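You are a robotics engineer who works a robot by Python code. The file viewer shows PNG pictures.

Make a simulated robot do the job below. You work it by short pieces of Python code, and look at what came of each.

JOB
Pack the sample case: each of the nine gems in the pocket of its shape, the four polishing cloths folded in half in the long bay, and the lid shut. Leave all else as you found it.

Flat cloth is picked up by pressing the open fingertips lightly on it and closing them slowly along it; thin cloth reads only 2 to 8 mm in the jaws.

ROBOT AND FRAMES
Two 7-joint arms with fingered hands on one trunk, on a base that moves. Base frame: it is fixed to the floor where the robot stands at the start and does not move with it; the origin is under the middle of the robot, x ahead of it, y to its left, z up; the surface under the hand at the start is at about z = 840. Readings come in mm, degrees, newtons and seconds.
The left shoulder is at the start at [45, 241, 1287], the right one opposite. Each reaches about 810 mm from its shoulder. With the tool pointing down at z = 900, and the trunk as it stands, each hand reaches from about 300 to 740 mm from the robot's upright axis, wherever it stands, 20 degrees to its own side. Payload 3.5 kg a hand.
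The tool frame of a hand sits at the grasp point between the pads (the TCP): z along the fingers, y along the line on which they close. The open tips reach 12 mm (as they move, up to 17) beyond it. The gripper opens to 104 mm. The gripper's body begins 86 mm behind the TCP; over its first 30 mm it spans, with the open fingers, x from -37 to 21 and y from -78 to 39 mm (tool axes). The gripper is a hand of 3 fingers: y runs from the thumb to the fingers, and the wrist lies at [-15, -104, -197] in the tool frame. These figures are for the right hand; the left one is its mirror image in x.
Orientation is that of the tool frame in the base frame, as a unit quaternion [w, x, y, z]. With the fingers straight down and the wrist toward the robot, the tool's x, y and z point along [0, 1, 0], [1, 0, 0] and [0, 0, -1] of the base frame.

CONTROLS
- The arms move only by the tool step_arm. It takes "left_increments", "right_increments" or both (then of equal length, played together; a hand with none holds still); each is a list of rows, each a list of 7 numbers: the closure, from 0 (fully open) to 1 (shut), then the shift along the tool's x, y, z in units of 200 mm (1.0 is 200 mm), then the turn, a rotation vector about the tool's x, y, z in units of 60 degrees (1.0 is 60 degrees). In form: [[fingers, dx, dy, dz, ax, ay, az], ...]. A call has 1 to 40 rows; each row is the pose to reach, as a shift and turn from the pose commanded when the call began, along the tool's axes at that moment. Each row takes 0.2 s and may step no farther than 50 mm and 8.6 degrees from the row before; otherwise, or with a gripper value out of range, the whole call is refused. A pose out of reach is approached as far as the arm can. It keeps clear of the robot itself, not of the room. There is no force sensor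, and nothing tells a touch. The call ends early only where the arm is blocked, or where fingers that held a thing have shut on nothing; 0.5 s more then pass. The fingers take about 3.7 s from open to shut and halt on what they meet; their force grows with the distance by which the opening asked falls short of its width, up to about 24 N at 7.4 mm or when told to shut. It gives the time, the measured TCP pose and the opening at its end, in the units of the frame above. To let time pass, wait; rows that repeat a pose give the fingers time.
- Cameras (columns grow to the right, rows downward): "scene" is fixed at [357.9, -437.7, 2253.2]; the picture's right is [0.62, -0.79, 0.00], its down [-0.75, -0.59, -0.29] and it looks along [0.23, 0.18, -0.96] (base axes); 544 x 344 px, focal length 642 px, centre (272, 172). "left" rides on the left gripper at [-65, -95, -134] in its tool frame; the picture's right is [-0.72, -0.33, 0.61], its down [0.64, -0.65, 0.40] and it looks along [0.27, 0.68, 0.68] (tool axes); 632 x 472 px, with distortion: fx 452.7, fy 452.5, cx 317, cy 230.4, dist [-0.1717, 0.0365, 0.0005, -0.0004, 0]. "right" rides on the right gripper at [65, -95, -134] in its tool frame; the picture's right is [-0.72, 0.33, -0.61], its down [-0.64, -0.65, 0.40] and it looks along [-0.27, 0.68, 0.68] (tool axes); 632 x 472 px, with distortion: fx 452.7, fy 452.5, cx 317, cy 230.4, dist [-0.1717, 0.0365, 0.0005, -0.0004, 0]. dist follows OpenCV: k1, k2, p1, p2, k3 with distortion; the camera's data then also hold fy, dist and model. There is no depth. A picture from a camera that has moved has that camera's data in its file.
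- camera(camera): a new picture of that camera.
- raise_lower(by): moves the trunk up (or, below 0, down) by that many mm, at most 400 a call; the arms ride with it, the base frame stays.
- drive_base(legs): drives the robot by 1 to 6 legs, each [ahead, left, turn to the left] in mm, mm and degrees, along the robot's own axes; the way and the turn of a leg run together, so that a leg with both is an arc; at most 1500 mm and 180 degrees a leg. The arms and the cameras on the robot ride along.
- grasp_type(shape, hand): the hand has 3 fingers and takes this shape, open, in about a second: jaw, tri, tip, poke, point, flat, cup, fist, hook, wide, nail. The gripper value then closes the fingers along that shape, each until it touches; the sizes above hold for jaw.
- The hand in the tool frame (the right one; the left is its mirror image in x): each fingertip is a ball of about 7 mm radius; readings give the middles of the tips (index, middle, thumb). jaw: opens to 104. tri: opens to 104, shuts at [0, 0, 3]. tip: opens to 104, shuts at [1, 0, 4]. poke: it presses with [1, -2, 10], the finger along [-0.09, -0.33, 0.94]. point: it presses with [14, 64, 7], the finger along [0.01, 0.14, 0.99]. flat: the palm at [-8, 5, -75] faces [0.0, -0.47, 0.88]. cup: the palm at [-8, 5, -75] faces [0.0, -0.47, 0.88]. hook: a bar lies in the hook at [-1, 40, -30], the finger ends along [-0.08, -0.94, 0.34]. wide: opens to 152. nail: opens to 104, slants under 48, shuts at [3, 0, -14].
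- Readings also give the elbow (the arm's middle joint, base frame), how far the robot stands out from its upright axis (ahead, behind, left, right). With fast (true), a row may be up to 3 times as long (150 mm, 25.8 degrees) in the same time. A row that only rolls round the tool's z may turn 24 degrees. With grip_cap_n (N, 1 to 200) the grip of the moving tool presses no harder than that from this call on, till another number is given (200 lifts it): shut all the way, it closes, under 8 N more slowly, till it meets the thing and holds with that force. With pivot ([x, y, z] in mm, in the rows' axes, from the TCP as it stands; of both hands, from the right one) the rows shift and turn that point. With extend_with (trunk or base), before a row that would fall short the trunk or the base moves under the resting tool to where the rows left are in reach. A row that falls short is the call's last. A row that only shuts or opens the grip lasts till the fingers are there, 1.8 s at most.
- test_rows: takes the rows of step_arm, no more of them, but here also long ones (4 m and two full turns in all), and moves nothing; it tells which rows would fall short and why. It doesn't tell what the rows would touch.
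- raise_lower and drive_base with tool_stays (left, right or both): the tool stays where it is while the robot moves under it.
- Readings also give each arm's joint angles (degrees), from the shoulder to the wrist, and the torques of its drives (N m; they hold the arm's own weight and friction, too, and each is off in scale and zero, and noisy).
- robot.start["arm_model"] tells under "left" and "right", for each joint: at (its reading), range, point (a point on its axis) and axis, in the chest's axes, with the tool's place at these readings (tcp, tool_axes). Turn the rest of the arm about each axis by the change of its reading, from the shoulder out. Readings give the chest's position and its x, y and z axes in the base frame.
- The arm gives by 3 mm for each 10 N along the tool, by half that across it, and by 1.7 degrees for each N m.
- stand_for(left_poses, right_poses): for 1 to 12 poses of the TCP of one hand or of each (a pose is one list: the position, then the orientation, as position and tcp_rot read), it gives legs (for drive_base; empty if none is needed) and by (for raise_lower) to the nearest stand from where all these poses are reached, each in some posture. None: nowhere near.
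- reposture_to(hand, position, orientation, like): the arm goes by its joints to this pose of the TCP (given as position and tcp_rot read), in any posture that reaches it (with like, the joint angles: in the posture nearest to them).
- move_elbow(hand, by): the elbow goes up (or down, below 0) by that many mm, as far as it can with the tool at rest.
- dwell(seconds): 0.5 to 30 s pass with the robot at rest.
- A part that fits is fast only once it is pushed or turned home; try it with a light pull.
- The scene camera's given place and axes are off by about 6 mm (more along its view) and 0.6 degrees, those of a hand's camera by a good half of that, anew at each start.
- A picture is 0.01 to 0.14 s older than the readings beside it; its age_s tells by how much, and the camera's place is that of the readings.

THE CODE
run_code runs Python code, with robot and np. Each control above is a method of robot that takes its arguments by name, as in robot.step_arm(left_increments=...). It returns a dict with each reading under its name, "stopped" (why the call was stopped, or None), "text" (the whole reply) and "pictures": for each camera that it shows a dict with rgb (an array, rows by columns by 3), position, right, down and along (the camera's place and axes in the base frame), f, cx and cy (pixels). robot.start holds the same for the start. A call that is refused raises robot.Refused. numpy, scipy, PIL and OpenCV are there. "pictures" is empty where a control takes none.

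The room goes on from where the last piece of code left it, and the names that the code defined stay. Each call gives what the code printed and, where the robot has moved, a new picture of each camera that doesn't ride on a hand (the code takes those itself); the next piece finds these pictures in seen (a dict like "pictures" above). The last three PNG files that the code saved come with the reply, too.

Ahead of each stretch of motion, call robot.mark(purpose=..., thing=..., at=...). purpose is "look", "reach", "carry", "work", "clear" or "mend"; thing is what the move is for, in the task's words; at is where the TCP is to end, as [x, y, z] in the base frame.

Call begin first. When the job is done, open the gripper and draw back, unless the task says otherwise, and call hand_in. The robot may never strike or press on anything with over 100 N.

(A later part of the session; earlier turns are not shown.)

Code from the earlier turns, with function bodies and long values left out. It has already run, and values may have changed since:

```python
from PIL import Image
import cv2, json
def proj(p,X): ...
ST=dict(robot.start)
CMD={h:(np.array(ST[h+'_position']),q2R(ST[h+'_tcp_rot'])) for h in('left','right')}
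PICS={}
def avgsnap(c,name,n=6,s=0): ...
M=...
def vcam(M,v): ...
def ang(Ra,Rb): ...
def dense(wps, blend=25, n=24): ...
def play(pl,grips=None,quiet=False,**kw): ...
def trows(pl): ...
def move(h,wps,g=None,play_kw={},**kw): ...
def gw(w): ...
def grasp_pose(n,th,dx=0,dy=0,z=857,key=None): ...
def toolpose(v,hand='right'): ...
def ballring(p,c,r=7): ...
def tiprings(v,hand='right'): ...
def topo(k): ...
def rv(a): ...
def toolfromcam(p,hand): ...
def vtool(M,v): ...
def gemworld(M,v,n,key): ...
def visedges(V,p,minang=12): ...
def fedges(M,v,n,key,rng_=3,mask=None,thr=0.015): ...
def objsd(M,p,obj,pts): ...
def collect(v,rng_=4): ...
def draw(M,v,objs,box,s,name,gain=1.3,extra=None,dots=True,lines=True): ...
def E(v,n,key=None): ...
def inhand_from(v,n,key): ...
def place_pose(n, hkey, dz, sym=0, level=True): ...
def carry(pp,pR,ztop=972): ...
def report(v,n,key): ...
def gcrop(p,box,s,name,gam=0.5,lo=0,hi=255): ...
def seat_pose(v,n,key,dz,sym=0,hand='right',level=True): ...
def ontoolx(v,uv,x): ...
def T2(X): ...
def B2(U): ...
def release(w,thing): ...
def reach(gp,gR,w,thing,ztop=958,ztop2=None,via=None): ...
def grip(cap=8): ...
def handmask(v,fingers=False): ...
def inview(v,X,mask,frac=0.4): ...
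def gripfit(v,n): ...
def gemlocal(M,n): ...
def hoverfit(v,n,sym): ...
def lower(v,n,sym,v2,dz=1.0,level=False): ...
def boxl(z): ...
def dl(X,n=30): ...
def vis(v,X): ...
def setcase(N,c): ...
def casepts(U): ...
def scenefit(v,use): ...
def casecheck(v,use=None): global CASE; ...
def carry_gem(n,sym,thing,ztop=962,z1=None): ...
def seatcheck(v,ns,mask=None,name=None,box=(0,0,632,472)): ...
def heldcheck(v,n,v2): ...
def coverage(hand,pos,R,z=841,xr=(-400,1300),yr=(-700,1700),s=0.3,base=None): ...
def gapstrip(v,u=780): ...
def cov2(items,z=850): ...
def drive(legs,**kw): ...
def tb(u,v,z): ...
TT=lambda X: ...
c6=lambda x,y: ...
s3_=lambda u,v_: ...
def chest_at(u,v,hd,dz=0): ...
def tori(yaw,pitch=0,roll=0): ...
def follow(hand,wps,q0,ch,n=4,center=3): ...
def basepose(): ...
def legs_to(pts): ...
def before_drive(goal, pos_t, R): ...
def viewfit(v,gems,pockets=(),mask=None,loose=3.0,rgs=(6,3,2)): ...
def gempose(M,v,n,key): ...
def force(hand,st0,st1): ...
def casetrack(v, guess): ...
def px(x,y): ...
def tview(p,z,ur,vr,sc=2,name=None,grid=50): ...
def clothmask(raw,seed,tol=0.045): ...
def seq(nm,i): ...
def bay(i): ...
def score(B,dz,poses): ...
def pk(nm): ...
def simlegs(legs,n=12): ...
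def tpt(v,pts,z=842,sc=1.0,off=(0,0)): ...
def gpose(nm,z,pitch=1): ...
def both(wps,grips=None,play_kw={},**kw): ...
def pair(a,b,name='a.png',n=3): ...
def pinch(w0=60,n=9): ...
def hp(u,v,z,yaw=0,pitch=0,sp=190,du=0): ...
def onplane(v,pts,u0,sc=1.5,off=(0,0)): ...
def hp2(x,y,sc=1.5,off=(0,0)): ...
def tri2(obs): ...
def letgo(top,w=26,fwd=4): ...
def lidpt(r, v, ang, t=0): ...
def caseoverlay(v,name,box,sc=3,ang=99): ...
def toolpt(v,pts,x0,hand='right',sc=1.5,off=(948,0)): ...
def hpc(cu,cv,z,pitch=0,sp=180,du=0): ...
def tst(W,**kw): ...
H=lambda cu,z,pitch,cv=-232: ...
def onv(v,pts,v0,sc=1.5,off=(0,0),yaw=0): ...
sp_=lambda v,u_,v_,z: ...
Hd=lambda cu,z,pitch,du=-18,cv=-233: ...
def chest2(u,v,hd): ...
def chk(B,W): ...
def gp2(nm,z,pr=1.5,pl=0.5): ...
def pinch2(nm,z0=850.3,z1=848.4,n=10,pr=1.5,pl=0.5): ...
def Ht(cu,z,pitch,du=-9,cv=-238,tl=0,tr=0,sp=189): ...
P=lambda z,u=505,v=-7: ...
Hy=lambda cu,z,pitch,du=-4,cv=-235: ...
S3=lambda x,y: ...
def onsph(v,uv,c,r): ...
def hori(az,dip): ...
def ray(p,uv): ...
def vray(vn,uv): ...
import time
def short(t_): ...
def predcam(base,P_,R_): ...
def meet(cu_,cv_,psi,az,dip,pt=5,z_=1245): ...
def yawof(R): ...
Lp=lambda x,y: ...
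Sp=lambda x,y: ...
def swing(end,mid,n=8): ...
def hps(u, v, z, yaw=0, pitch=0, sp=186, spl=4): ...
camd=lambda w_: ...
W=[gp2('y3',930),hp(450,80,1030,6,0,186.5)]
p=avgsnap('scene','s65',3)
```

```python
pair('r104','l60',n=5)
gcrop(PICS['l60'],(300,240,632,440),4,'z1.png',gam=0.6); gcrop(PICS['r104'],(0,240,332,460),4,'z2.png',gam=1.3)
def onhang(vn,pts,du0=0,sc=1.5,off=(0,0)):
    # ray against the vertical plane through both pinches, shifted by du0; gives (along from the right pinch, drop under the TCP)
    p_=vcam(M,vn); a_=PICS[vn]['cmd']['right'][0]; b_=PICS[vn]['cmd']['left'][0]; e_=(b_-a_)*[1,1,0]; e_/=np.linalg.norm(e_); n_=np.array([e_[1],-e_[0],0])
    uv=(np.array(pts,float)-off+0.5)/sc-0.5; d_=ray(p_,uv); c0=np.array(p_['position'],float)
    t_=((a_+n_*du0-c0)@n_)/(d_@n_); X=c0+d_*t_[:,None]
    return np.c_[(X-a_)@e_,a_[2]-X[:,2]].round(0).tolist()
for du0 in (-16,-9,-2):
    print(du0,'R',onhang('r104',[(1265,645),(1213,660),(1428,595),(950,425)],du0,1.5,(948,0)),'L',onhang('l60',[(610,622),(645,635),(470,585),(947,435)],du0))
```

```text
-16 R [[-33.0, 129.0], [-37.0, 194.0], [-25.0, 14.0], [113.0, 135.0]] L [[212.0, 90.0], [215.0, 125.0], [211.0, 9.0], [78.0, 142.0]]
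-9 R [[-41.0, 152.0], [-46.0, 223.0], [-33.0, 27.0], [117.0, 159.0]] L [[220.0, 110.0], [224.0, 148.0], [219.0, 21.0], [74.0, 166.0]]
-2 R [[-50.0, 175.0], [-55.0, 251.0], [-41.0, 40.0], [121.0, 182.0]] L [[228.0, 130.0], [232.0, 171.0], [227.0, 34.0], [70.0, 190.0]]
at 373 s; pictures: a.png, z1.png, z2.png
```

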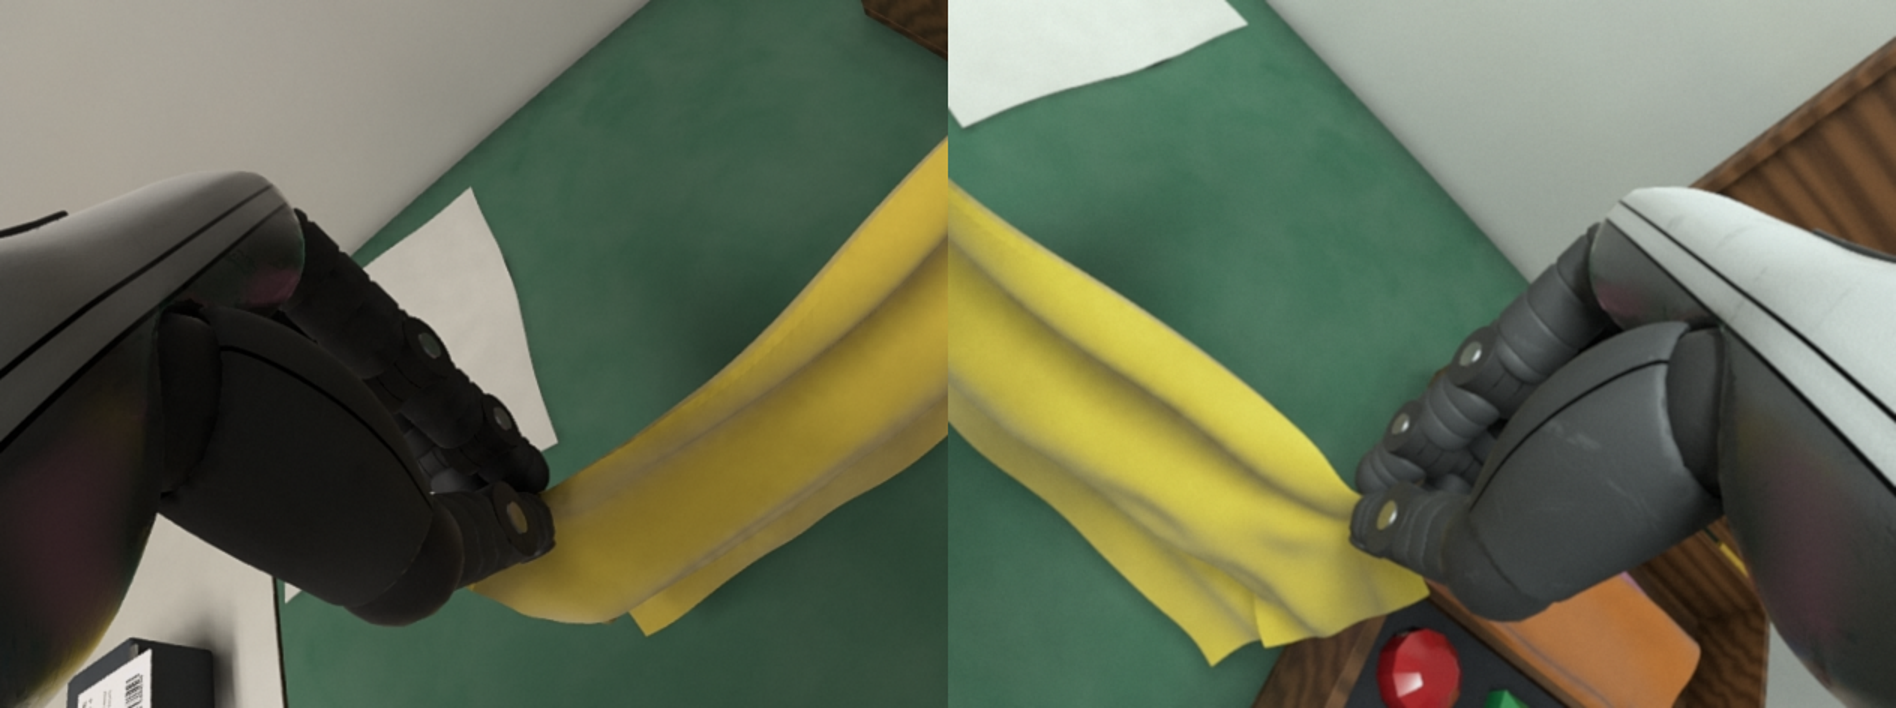

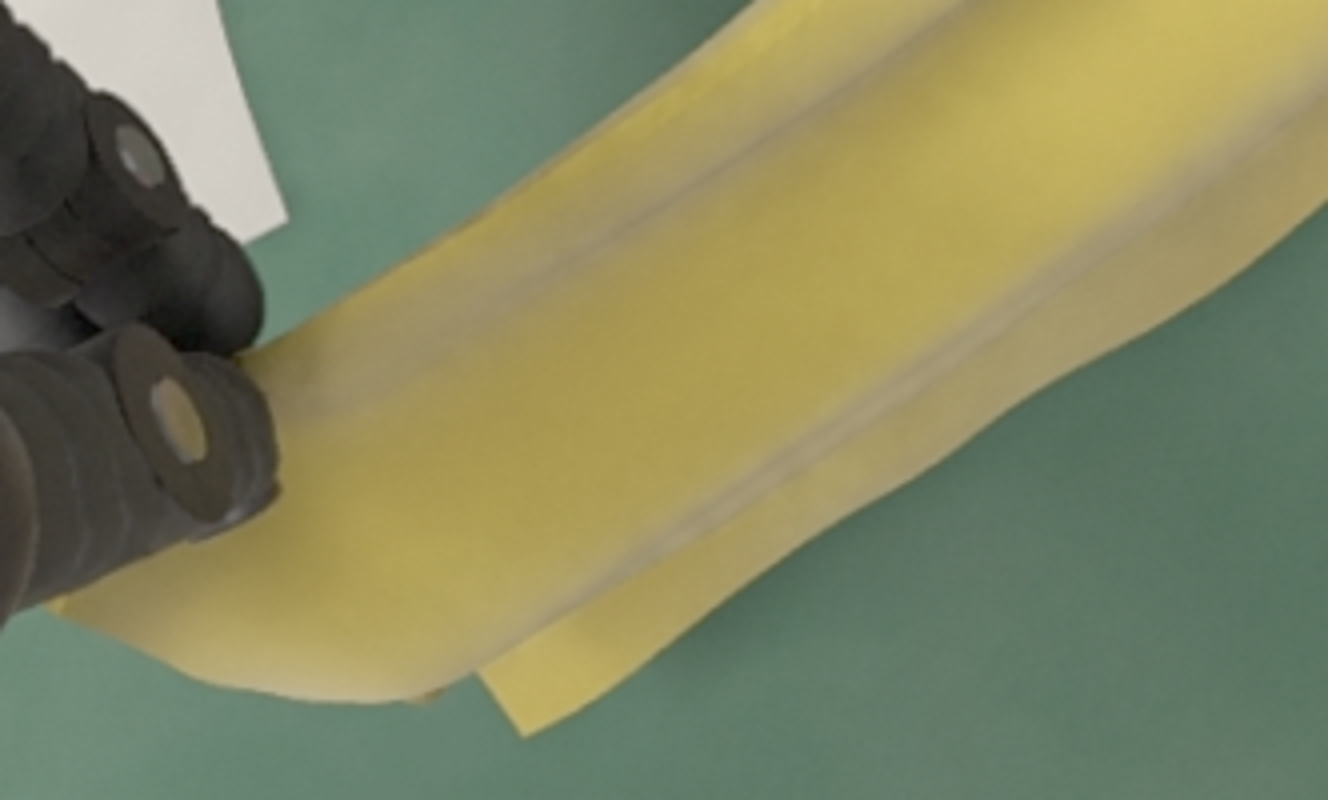

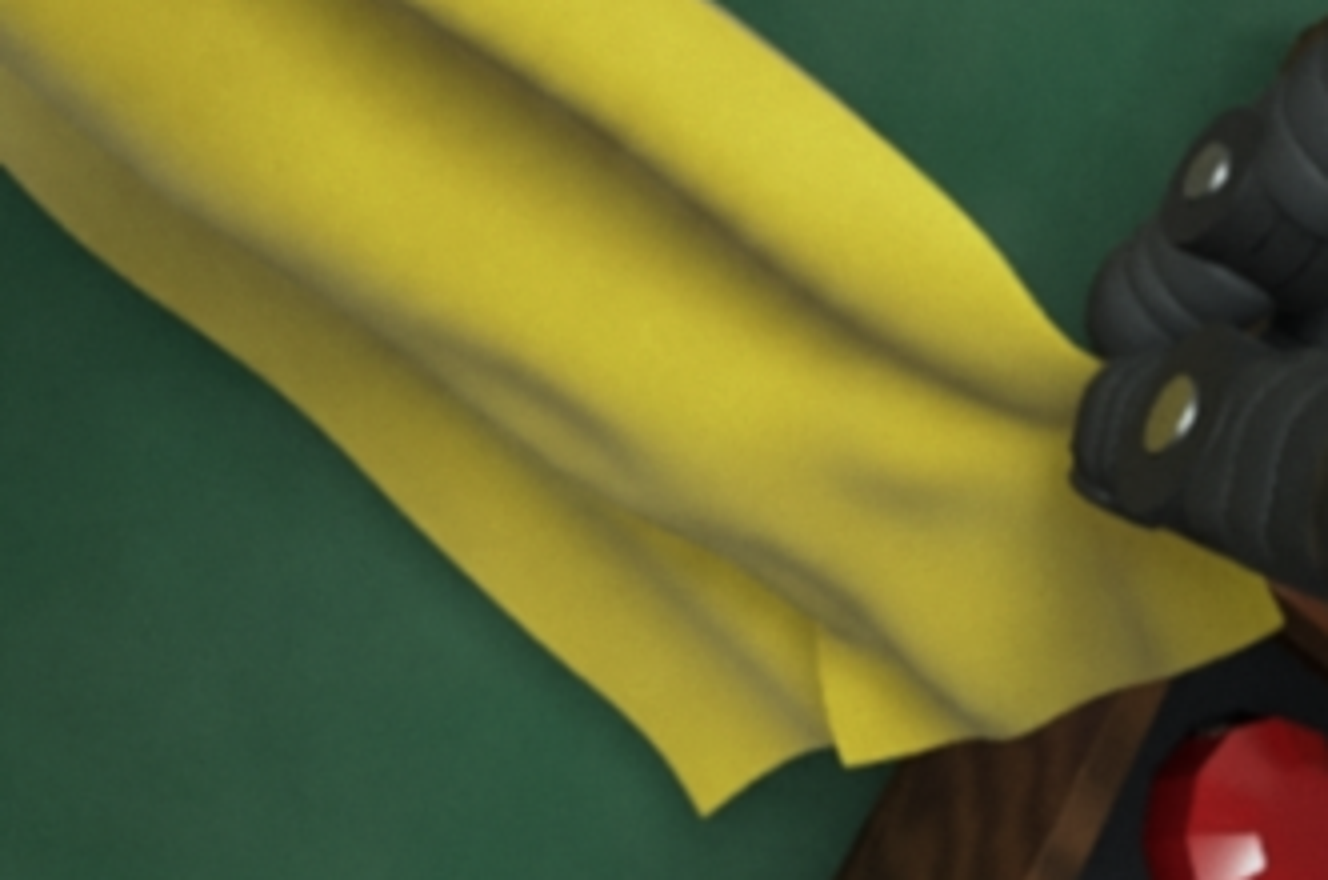

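```python
p=avgsnap('scene','s66',10); gcrop(p,(155,220,190,260),24,'z1.png',gam=0.8)
Sp=lambda x,y:hp2(x,y,6,(-70*6,-120*6)); Rp=lambda x,y:hp2(x,y,1.5,(948,0))
print(TT(CMD['right'][0]))
for a_ in [(1213,662),(1265,646),(1428,595),(1330,634)]:
    c1,d1=vray('r104',Rp(*a_)); print(a_)
    for dz in (20,60,90,110,130,150,170):
        X=c1+d1*((1030-dz-c1[2])/d1[2]); print('    ',dz,TT(X)[0].round(0),((proj(vcam(M,'s66'),X[None])[0]-[155,220]+.5)*24).round(0))
```

```text
[[ 459.75  -12.74 1030.  ]]
(1213, 662)
     20 [ 399.   -1. 1010.] [-282.  441.]
     60 [410. -13. 970.] [ -2. 553.]
     90 [418. -21. 940.] [197. 632.]
     110 [424. -27. 920.] [326. 683.]
     130 [429. -33. 900.] [450. 733.]
     150 [435. -39. 880.] [572. 782.]
     170 [440. -45. 860.] [690. 829.]
(1265, 646)
     20 [ 410.   -9. 1010.] [-118.  435.]
     60 [423. -23. 970.] [198. 545.]
     90 [434. -34. 940.] [423. 624.]
     110 [440. -40. 920.] [568. 674.]
     130 [447. -47. 900.] [709. 723.]
     150 [454. -54. 880.] [846. 771.]
     170 [461. -61. 860.] [979. 818.]
(1428, 595)
     20 [ 450.  -42. 1010.] [516. 420.]
     60 [474. -65. 970.] [973. 527.]
     90 [492. -81. 940.] [1299.  603.]
     110 [504. -93. 920.] [1508.  652.]
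     130 [ 516. -104.  900.] [1712.  700.]
     150 [ 528. -115.  880.] [1910.  746.]
     170 [ 540. -126.  860.] [2103.  791.]
(1330, 634)
     20 [ 422.  -22. 1010.] [101. 452.]
     60 [439. -39. 970.] [466. 566.]
     90 [452. -52. 940.] [726. 647.]
     110 [461. -61. 920.] [893. 699.]
     130 [469. -69. 900.] [1056.  750.]
     150 [478. -78. 880.] [1214.  799.]
     170 [486. -86. 860.] [1368.  847.]
at 373 s; pictures: z1.png
```

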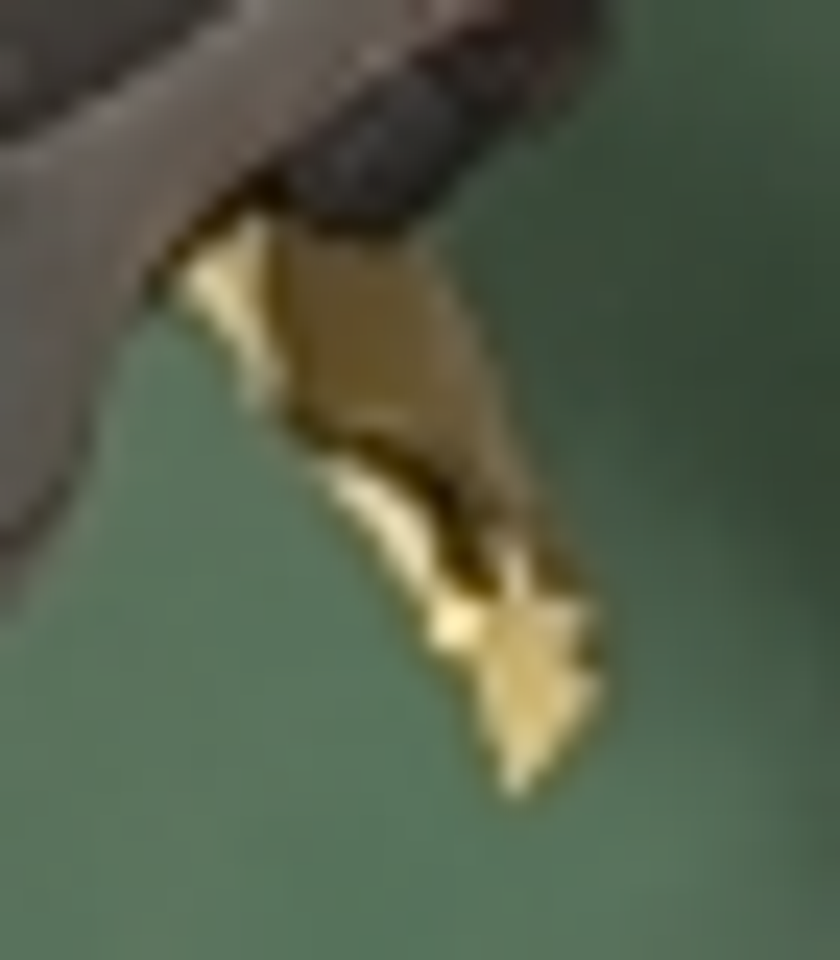

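```python
import shutil,importlib
print(shutil.which('gcc'),shutil.which('cc'),[ (m_,importlib.util.find_spec(m_) is not None) for m_ in('numba','matplotlib','cffi')])
import os; print(os.cpu_count())
# left side: match the far half's lower edge between the two hand cameras
for du0 in (-24,-20,-16,-12):
    print(du0,'R far edge',onhang('r104',[(1213,662),(1170,610),(1060,508),(1000,465),(950,424)],du0,1.5,(948,0)),'\n     L far edge',onhang('l60',[(646,635),(720,588),(830,510),(900,472),(947,436)],du0))
    print('     R near',onhang('r104',[(1265,646),(1180,552),(1050,455),(950,380)],du0,1.5,(948,0)),'L near',onhang('l60',[(610,622),(720,552),(830,482),(947,397)],du0))
```

```text
None None [('numba', False), ('matplotlib', False), ('cffi', False)]
2
-24 R far edge [[-28.0, 164.0], [7.0, 133.0], [64.0, 107.0], [88.0, 109.0], [109.0, 107.0]] 
     L far edge [[206.0, 100.0], [175.0, 102.0], [129.0, 102.0], [102.0, 115.0], [83.0, 115.0]]
     R near [[-23.0, 104.0], [28.0, 72.0], [76.0, 71.0], [112.0, 74.0]] L near [[203.0, 68.0], [162.0, 72.0], [123.0, 79.0], [79.0, 83.0]]
-20 R far edge [[-33.0, 181.0], [4.0, 147.0], [63.0, 120.0], [89.0, 123.0], [111.0, 121.0]] 
     L far edge [[211.0, 113.0], [178.0, 115.0], [129.0, 115.0], [101.0, 128.0], [80.0, 129.0]]
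     R near [[-28.0, 117.0], [25.0, 84.0], [76.0, 83.0], [114.0, 85.0]] L near [[208.0, 79.0], [164.0, 83.0], [123.0, 91.0], [77.0, 95.0]]
-16 R far edge [[-39.0, 197.0], [0.0, 162.0], [63.0, 134.0], [90.0, 136.0], [113.0, 134.0]] 
     L far edge [[215.0, 126.0], [180.0, 128.0], [130.0, 128.0], [100.0, 142.0], [78.0, 143.0]]
     R near [[-33.0, 130.0], [23.0, 95.0], [77.0, 94.0], [117.0, 97.0]] L near [[212.0, 90.0], [166.0, 95.0], [123.0, 103.0], [75.0, 107.0]]
-12 R far edge [[-44.0, 214.0], [-3.0, 177.0], [63.0, 147.0], [91.0, 150.0], [116.0, 148.0]] 
     L far edge [[220.0, 139.0], [183.0, 141.0], [130.0, 141.0], [99.0, 156.0], [76.0, 157.0]]
     R near [[-38.0, 143.0], [21.0, 106.0], [77.0, 105.0], [119.0, 109.0]] L near [[217.0, 102.0], [169.0, 106.0], [123.0, 114.0], [72.0, 119.0]]
at 373 s; pictures: none, as the robot has not moved
```

```python
def csim(path,Ln,ground,Lb=11.,mu=0.7,th=3.5,N=50,Lt=247.,rel=0.8,snaps=10,dt=4e-4):
    # path rows: (t, cu, z of the crest, pitch); Ln: length of the half on the robot's side
    l=Lt/(N-1); g=9810.; kb=g*Lb**3/l**2; ks=3e6; kc=4e5; ic=int(round(Ln/l)); path=np.array(path,float)
    sN=(np.arange(N)-ic)*l; x=np.c_[path[0,1]+np.sign(sN)*th/2,path[0,2]-np.abs(sN)]; v=np.zeros((N,2))
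    gu,gz=np.array(ground,float).T; gs=np.gradient(gz,gu)
    T_=path[-1,0]; ns=int((T_+rel)/dt); out=[]; I0,J0=np.meshgrid(np.arange(N),np.arange(N-1),indexing='ij'); ok=(I0-J0>2)|(J0-I0>1); I0=I0[ok];J0=J0[ok]
    hold=np.array([ic-2,ic-1,ic,ic+1,ic+2]); loc=np.array([[-th/2-.3,-9.6],[-th/2-.3,-4.6],[0,0],[th/2+.3,-4.6],[th/2+.3,-9.6]])
    ts=set((np.linspace(0,T_,snaps)/dt).astype(int).tolist())
    for k in range(ns):
        t=k*dt
        if k%20==0:
            m_=np.linalg.norm(x[I0]-(x[J0]+x[J0+1])/2,axis=1)<th+l+4; I=I0[m_];J=J0[m_]
        e=x[1:]-x[:-1]; le=np.hypot(e[:,0],e[:,1]); u=e/le[:,None]; dv=v[1:]-v[:-1]
        f=u*(ks*(le-l)+200*(dv*u).sum(1))[:,None]; F=np.zeros((N,2)); F[:-1]+=f; F[1:]-=f
        a=np.arctan2(u[:-1,0]*u[1:,1]-u[:-1,1]*u[1:,0],(u[:-1]*u[1:]).sum(1)); nn=np.c_[-u[:,1],u[:,0]]/le[:,None]; om=(dv*nn).sum(1)
        Mo=kb*(a+0.003*(om[1:]-om[:-1])); tq=np.zeros(N-1); tq[:-1]+=Mo; tq[1:]-=Mo; f=nn*tq[:,None]; F[1:]+=f; F[:-1]-=f
        F[:,1]-=g; F-=4*v
        if len(I):
            w=np.clip(((x[I]-x[J])*u[J]).sum(1)/le[J],0,1); d=x[I]-x[J]-e[J]*w[:,None]; dn=np.hypot(d[:,0],d[:,1])+1e-9; c=dn<th
            Ic,Jc,w,n_=I[c],J[c],w[c][:,None],d[c]/dn[c][:,None]; vr=v[Ic]-v[Jc]-dv[Jc]*w; fn=np.maximum(0,0.4*kc*(th-dn[c])-100*(vr*n_).sum(1))
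            tt=np.c_[-n_[:,1],n_[:,0]]; ft=-np.clip((vr*tt).sum(1)*0.15/dt,-mu*fn,mu*fn); f=n_*fn[:,None]+tt*ft[:,None]
            np.add.at(F,Ic,f); np.add.at(F,Jc,-f*(1-w)); np.add.at(F,Jc+1,-f*w)
        sl=np.interp(x[:,0],gu,gs); q=1/np.sqrt(1+sl*sl); n_=np.c_[-sl*q,q]; pen=(np.interp(x[:,0],gu,gz)-x[:,1])*q+th/2
        fn=np.where(pen>0,np.maximum(0,kc*pen-300*(v*n_).sum(1)),0); F+=n_*fn[:,None]
        F[:,0]+=kc*np.maximum(0,606-x[:,0])*(x[:,1]<905)*(x[:,0]>598)-kc*np.maximum(0,x[:,0]-770)*(x[:,1]<912)
        v+=F*dt; tt=np.c_[q,sl*q]; v-=tt*np.clip((v*tt).sum(1),-mu*fn*dt,mu*fn*dt)[:,None]
        if t<T_:
            P2=[np.interp(t,path[:,0],path[:,j]) for j in(1,2,3)]; c_,s_=np.cos(np.radians(P2[2])),np.sin(np.radians(P2[2]))
            v[hold]=(np.array(P2[:2])+loc@np.array([[c_,s_],[-s_,c_]])-x[hold])/dt*0.5
        x+=v*dt
        if k in ts: out.append(x.copy())
    out.append(x.copy()); return out
def cdraw(runs,ground,name,sc=3):
    tiles=[]
    for lab,out in runs:
        im=np.full((int(210*sc),int(200*sc),3),255,np.uint8); T2_=lambda X:np.c_[(X[:,0]-590)*sc,(1050-X[:,1])*sc].round().astype(np.int32)
        cv2.polylines(im,[T2_(np.array(ground,float))],False,(200,120,0),2); cv2.polylines(im,[T2_(np.array([[604,907],[604,848],[772,848],[772,912.]]))],False,(90,50,20),2)
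        for i,X in enumerate(out[:-1]): cv2.polylines(im,[T2_(X)],False,(int(200-180*i/len(out)),int(200-100*i/len(out)),255),1,cv2.LINE_AA)
        X=out[-1]; cv2.polylines(im,[T2_(X)],False,(220,0,0),2,cv2.LINE_AA)
        cv2.putText(im,lab,(5,18),0,0.55,(0,0,0),1); cv2.putText(im,'edges %.0f %.0f  span %.0f-%.0f top %.0f'%(X[0,0],X[-1,0],X[:,0].min(),X[:,0].max(),X[:,1].max()),(5,40),0,0.55,(0,0,0),1); tiles.append(im)
    while len(tiles)%3: tiles.append(tiles[0]*0+255)
    Image.fromarray(np.vstack([np.hstack(tiles[i:i+3]) for i in range(0,len(tiles),3)])).save(name)
def timed(P,v=110,t0=0.3):
    P=np.array(P,float); t=np.r_[0,np.cumsum(np.maximum(np.hypot(*np.diff(P[:,:2],axis=0).T)/v,np.abs(np.diff(P[:,2]))/35))]+t0
    return np.vstack([np.r_[0,P[0]],np.c_[t,P],np.r_[t[-1]+0.3,P[-1]]])
from scipy.ndimage import gaussian_filter1d
gu_=np.arange(590,790,1.); GR=np.c_[gu_,gaussian_filter1d(np.interp(gu_,[590,615,622,632,645,660,700,720,733,738,748,754,790],[848,848,872,877,870,866,866,873,873,864,862,848,848]),2)]
t0_=time.time()
runs=[('plain',csim(timed([(612,1030,0),(612,1010,0),(640,1005,0),(730,895,15)]),102,GR)),
      ('belly',csim(timed([(612,1030,0),(612,1010,0),(650,1005,0),(630,972,0),(660,955,0),(730,895,15)]),102,GR)),
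      ('belly2',csim(timed([(612,1030,0),(612,1010,0),(660,1000,0),(622,975,0),(622,965,0),(660,950,0),(725,895,15)]),102,GR))]
cdraw(runs,GR,'z1.png'); print(time.time()-t0_)
```

```text
5.565483331680298
at 373 s; pictures: z1.png
```

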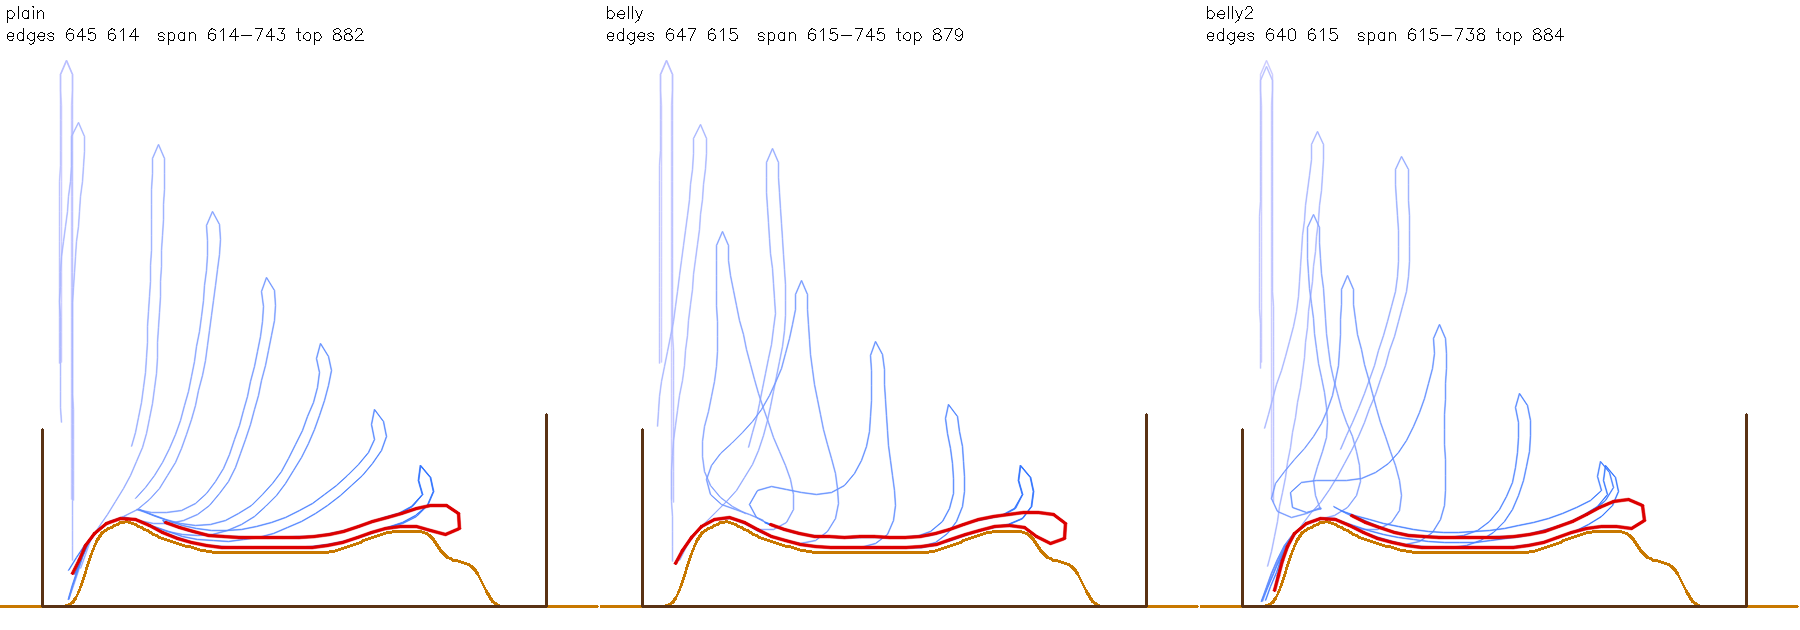

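```python
PA={'a':[(622,1030,0),(622,1016,0),(665,1012,0),(640,992,0),(630,985,0),(662,968,0),(727,895,10)],
    'b':[(622,1030,0),(622,1016,0),(660,1012,0),(640,986,0),(668,966,0),(727,895,10)],
    'c':[(622,1030,0),(622,1016,0),(665,1012,0),(635,988,0),(635,980,0),(655,965,0),(722,895,10)],
    'd':[(630,1030,0),(630,1018,0),(670,1010,0),(645,990,0),(645,978,0),(675,955,0),(730,897,10)],
    'e':[(630,1030,0),(630,1018,0),(680,1010,0),(650,990,0),(640,984,0),(680,958,0),(732,897,0)],
    'f':[(630,1030,0),(630,1018,0),(670,1010,0),(645,990,0),(645,978,0),(700,945,0),(722,920,0),(722,895,0)]}
runs=[(k_,csim(timed(P_,70),102,GR,snaps=14)) for k_,P_ in PA.items()]
cdraw(runs,GR,'z1.png')
```

```text
at 373 s; pictures: z1.png
```

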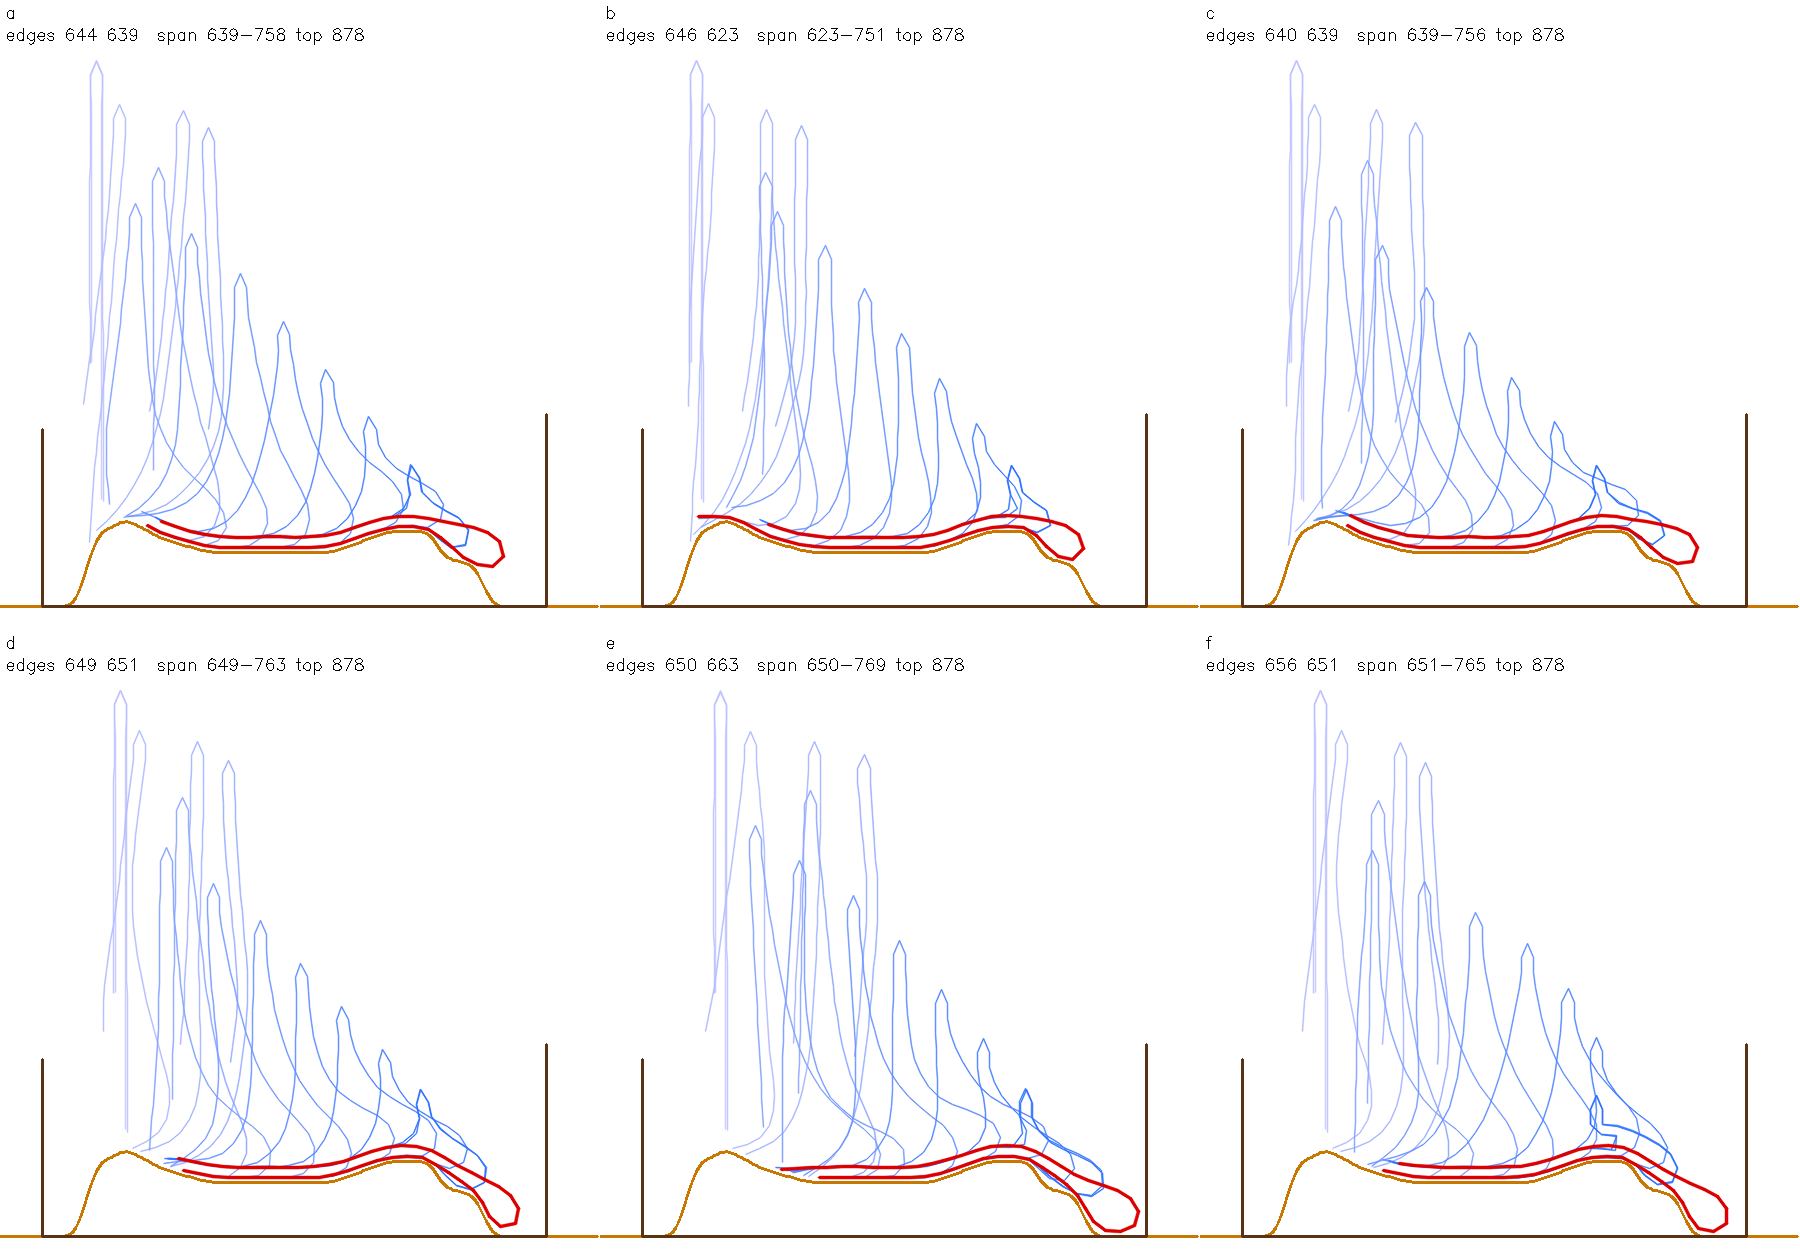

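```python
Hq=lambda cu,z,pitch,cv=-235:hpc(cu,cv,z,pitch,186.5,0)
W=[hp(470,60,1085,5,8,186.5),Hq(615,1090,20,-190),Hq(618,1080,20)]
print(short(tst(W+[Hq(622,1016,10),Hq(665,1012,10),Hq(635,985,10),Hq(735,890,10)])[1]))
n_,t_=tst(W); print(n_,short(t_))
if 'short' not in t_:
    robot.mark(purpose='carry',thing='yellow polishing cloth',at=W[-1]['right'][0].tolist())
    r=both(W,play_kw=dict(quiet=True),v=34,v1=5,acc=6)
    pair('r105','l61',n=1)
```

```text
OK
12 OK
at 377 s; pictures: scene, a.png
```

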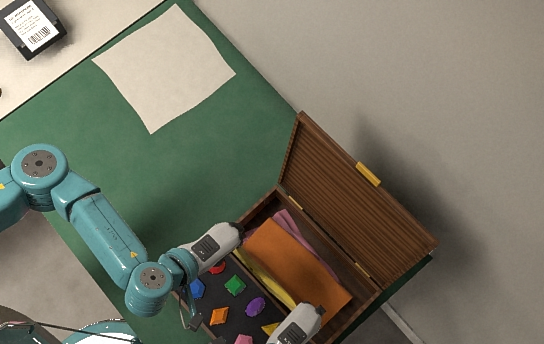

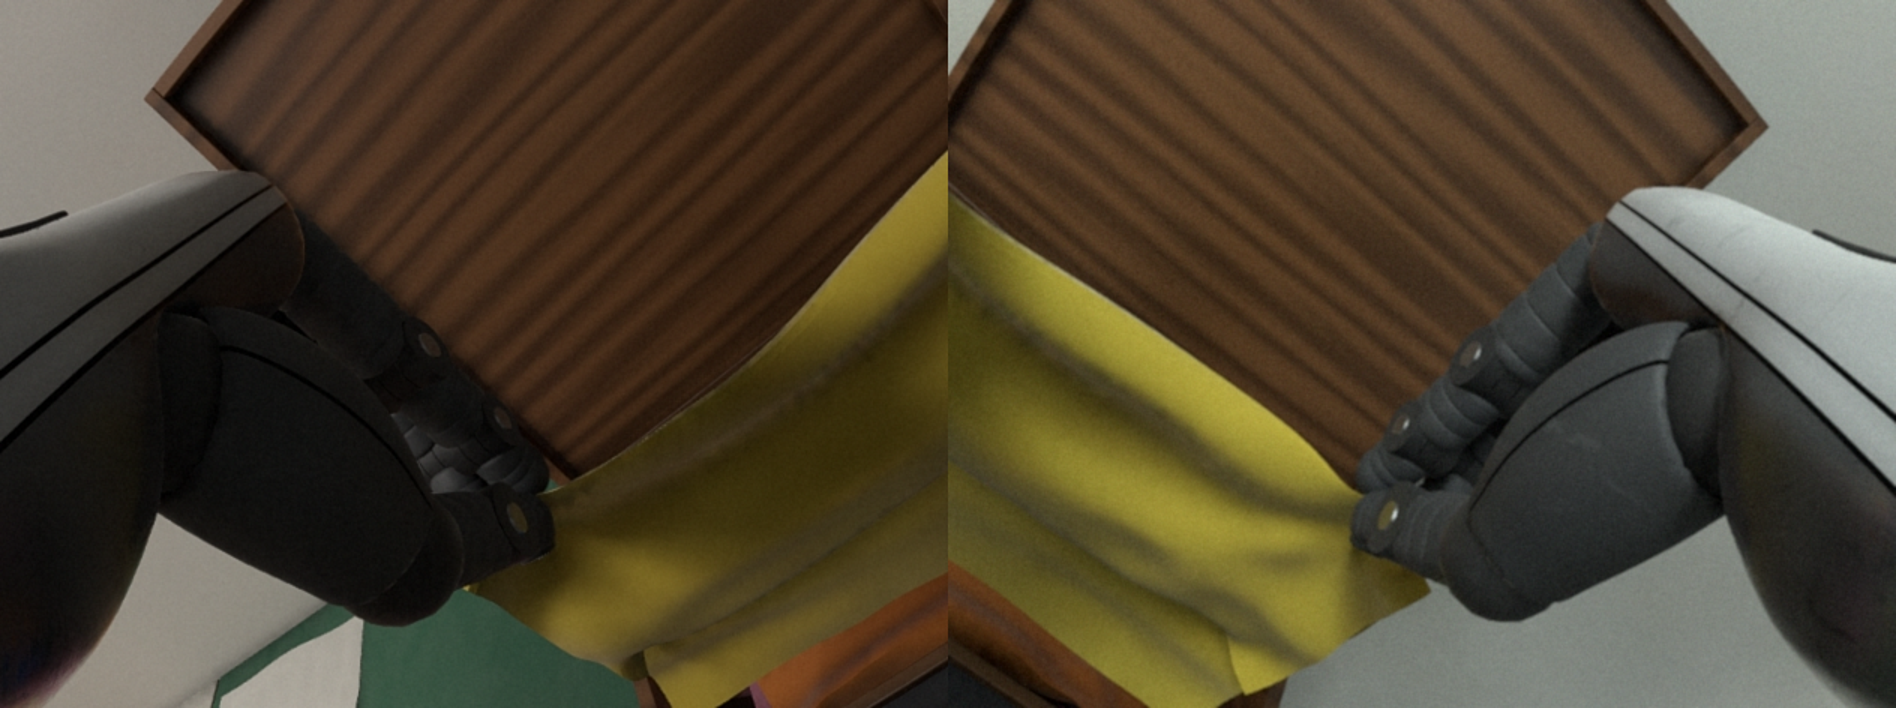

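```python
pair('r105','l61',n=5)
gcrop(PICS['l61'],(300,240,632,472),4,'z1.png',gam=0.6); gcrop(PICS['r105'],(0,240,332,472),4,'z2.png',gam=1.0)
p=avgsnap('scene','s67',4)
```

```text
at 377 s; pictures: a.png, z1.png, z2.png
```

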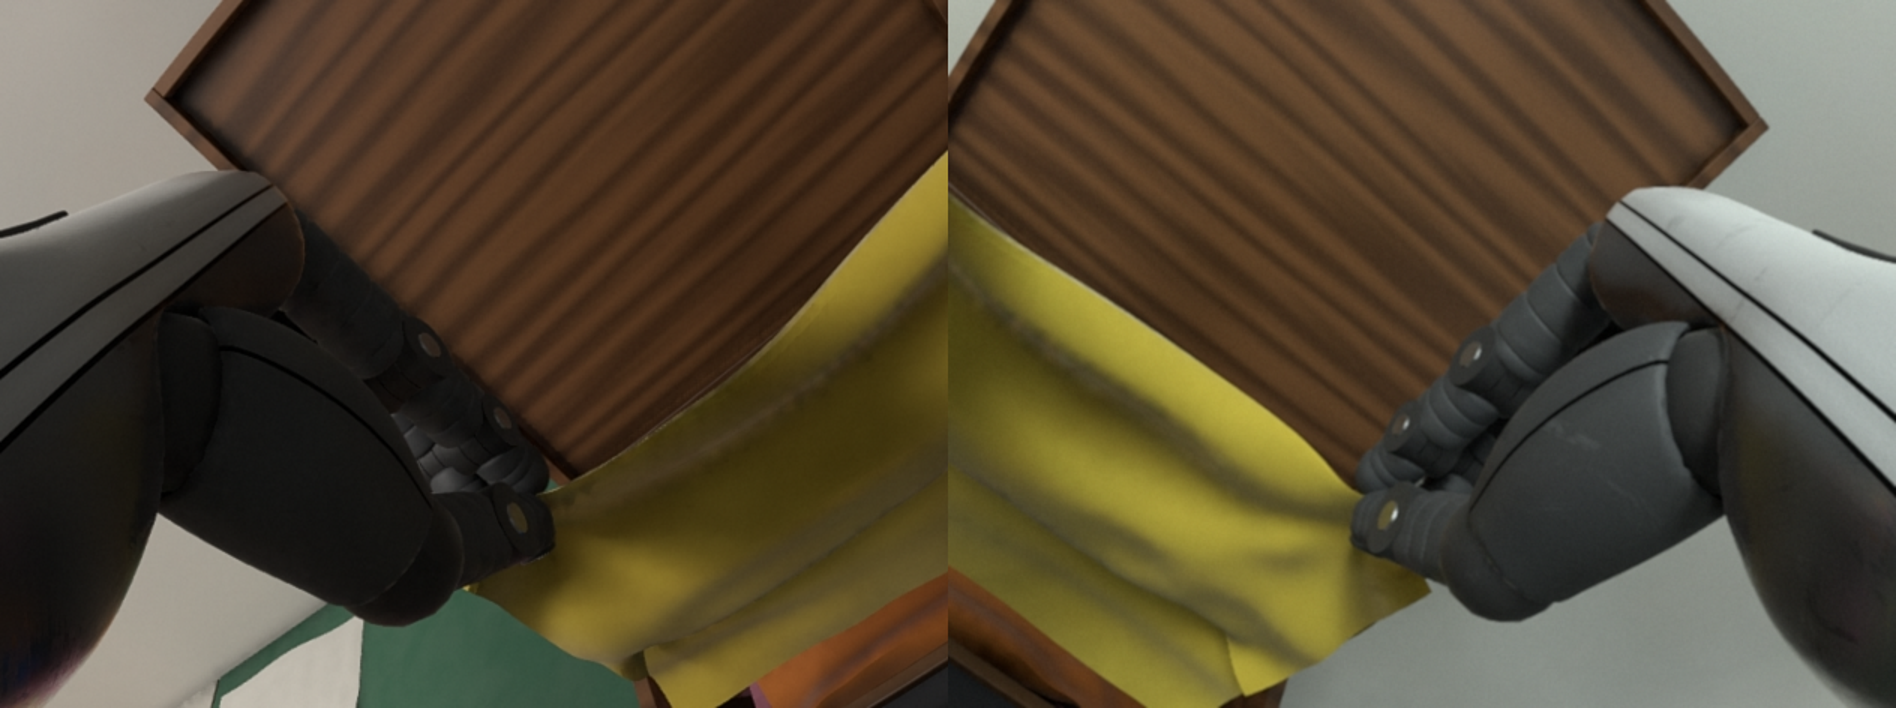

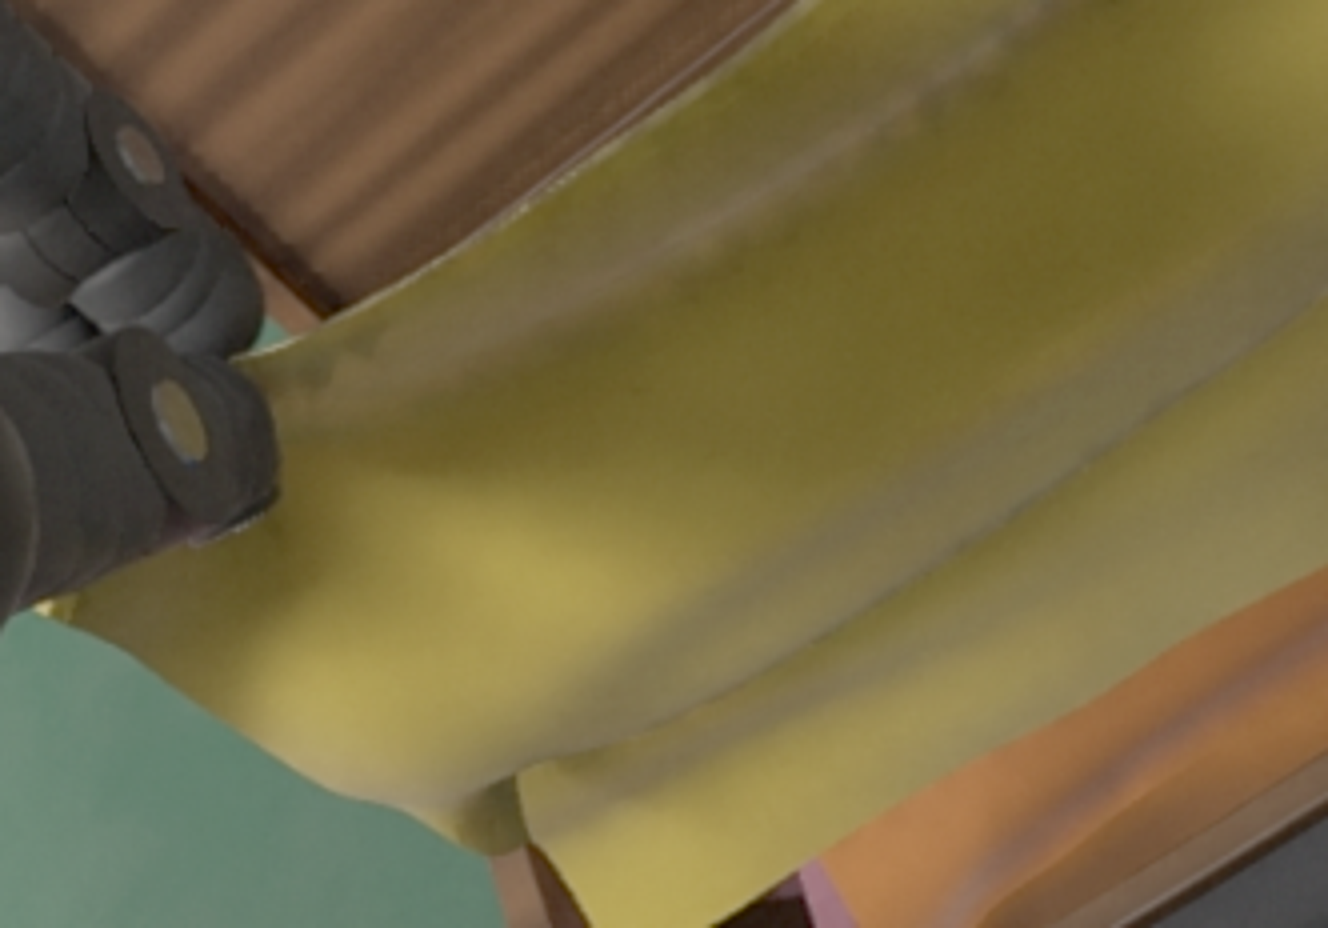

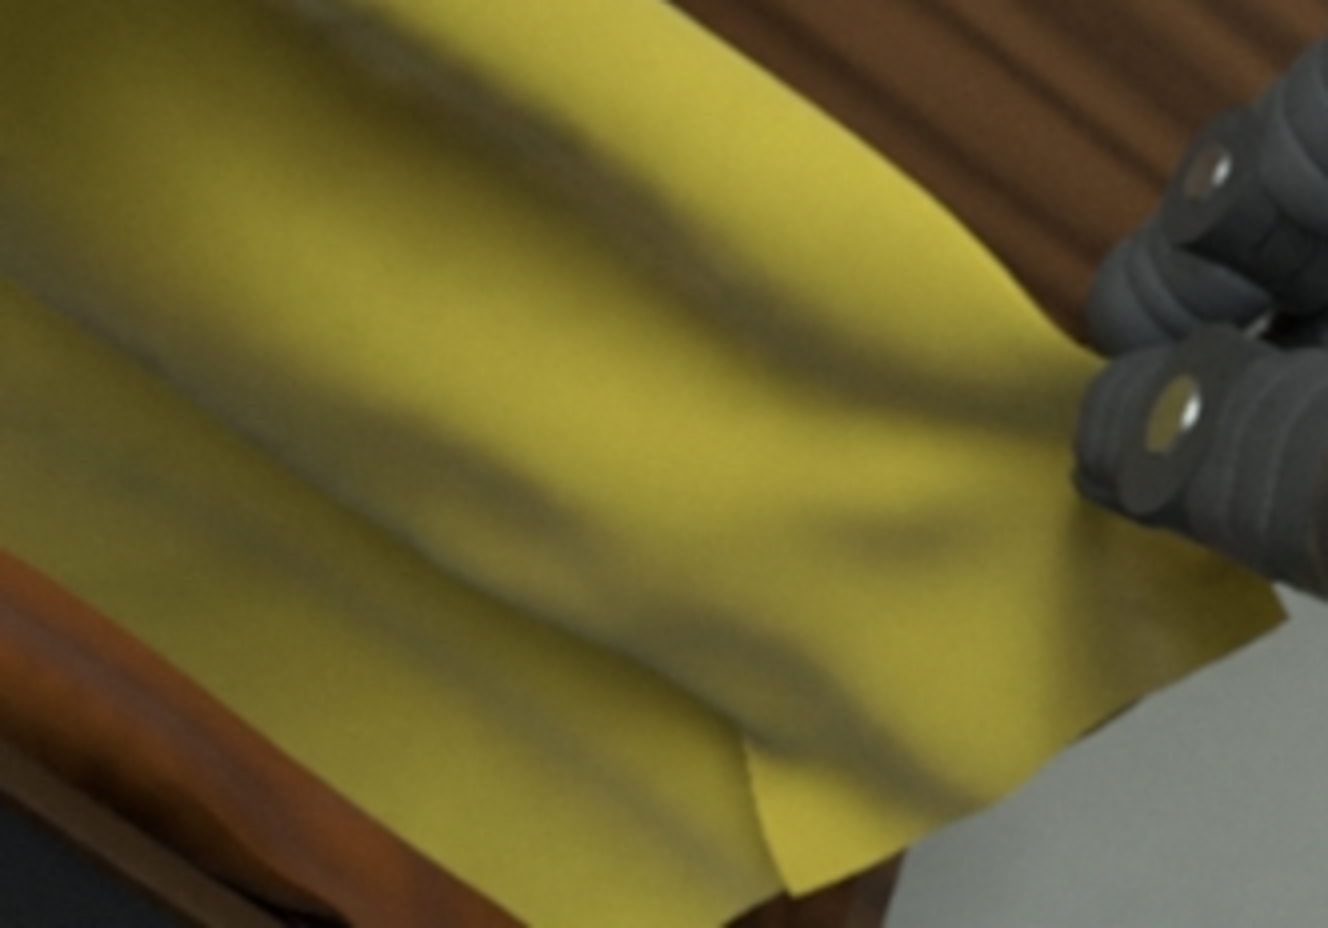

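```python
def hframe(vn):
    c_=PICS[vn]['cmd']; a_=c_['right'][0]+c_['right'][1]@np.array([0,-9,5.]); b_=c_['left'][0]+c_['left'][1]@np.array([0,-9,5.]); e_=(b_-a_)*[1,1,0]; e_/=np.linalg.norm(e_)
    return a_,np.array([[e_[1],-e_[0],0],e_,[0,0,-1.]])
def hray(vn,px,off):
    a_,F_=hframe(vn); c1,d1=vray(vn,hp2(px[0],px[1],1.5,off)); return F_@(c1-a_),F_@d1
def curve_x(v1,p1,v2,P2,off):
    c1,d1=hray(v1,p1,off); best=None; P2=np.array(P2,float)
    for i in range(len(P2)-1):
        for w_ in np.linspace(0,1,40):
            c2,d2=hray(v2,P2[i]*(1-w_)+P2[i+1]*w_,off); A_=np.c_[d1,-d2]; t_=np.linalg.lstsq(A_,c2-c1,rcond=None)[0]; e_=np.linalg.norm(A_@t_-(c2-c1))
            if best is None or e_<best[0]: best=(e_,c1+d1*t_[0])
    return best[1].round(0).tolist(),round(best[0],1)
def line_x(v1,p1,v2,p2,off):
    c1,d1=hray(v1,p1,off);c2,d2=hray(v2,p2,off); A_=np.c_[d1,-d2][[0,2]]; t_=np.linalg.solve(A_,(c2-c1)[[0,2]]); return (c1+d1*t_[0]).round(0).tolist(),(c2+d2*t_[1]).round(0).tolist()
oR=(948,0)
print('R far',line_x('r105',(950,566),'r104',(1000,465),oR),line_x('r105',(1050,637),'r104',(1100,540),oR),line_x('r105',(1140,704),'r104',(1170,610),oR))
print('R near',line_x('r105',(950,467),'r104',(1000,420),oR),line_x('r105',(1100,565),'r104',(1130,515),oR),line_x('r105',(1200,620),'r104',(1220,570),oR))
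print('R near corner',line_x('r105',(1246,695),'r104',(1265,646),oR))
print('L far',line_x('l61',(947,573),'l60',(890,478),(0,0)),line_x('l61',(830,640),'l60',(780,542),(0,0)),line_x('l61',(722,705),'l60',(680,616),(0,0)))
print('L near',line_x('l61',(947,470),'l60',(900,432),(0,0)),line_x('l61',(800,570),'l60',(770,520),(0,0)),line_x('l61',(680,638),'l60',(660,590),(0,0)))
```

```text
R far ([-12.0, 79.0, 114.0], [-12.0, 89.0, 114.0]) ([-12.0, 41.0, 115.0], [-12.0, 45.0, 115.0]) ([-22.0, 9.0, 101.0], [-22.0, 13.0, 101.0])
R near ([-16.0, 93.0, 66.0], [-16.0, 93.0, 66.0]) ([-17.0, 47.0, 59.0], [-17.0, 47.0, 59.0]) ([-16.0, 17.0, 56.0], [-16.0, 17.0, 56.0])
R near corner ([-27.0, -4.0, 57.0], [-27.0, -8.0, 57.0])
L far ([-13.0, 112.0, 115.0], [-13.0, 106.0, 115.0]) ([-7.0, 155.0, 120.0], [-7.0, 151.0, 120.0]) ([-12.0, 195.0, 109.0], [-12.0, 196.0, 109.0])
L near ([-21.0, 98.0, 59.0], [-21.0, 99.0, 59.0]) ([-18.0, 143.0, 60.0], [-18.0, 143.0, 60.0]) ([-18.0, 180.0, 55.0], [-18.0, 181.0, 55.0])
at 377 s; pictures: none, as the robot has not moved
```

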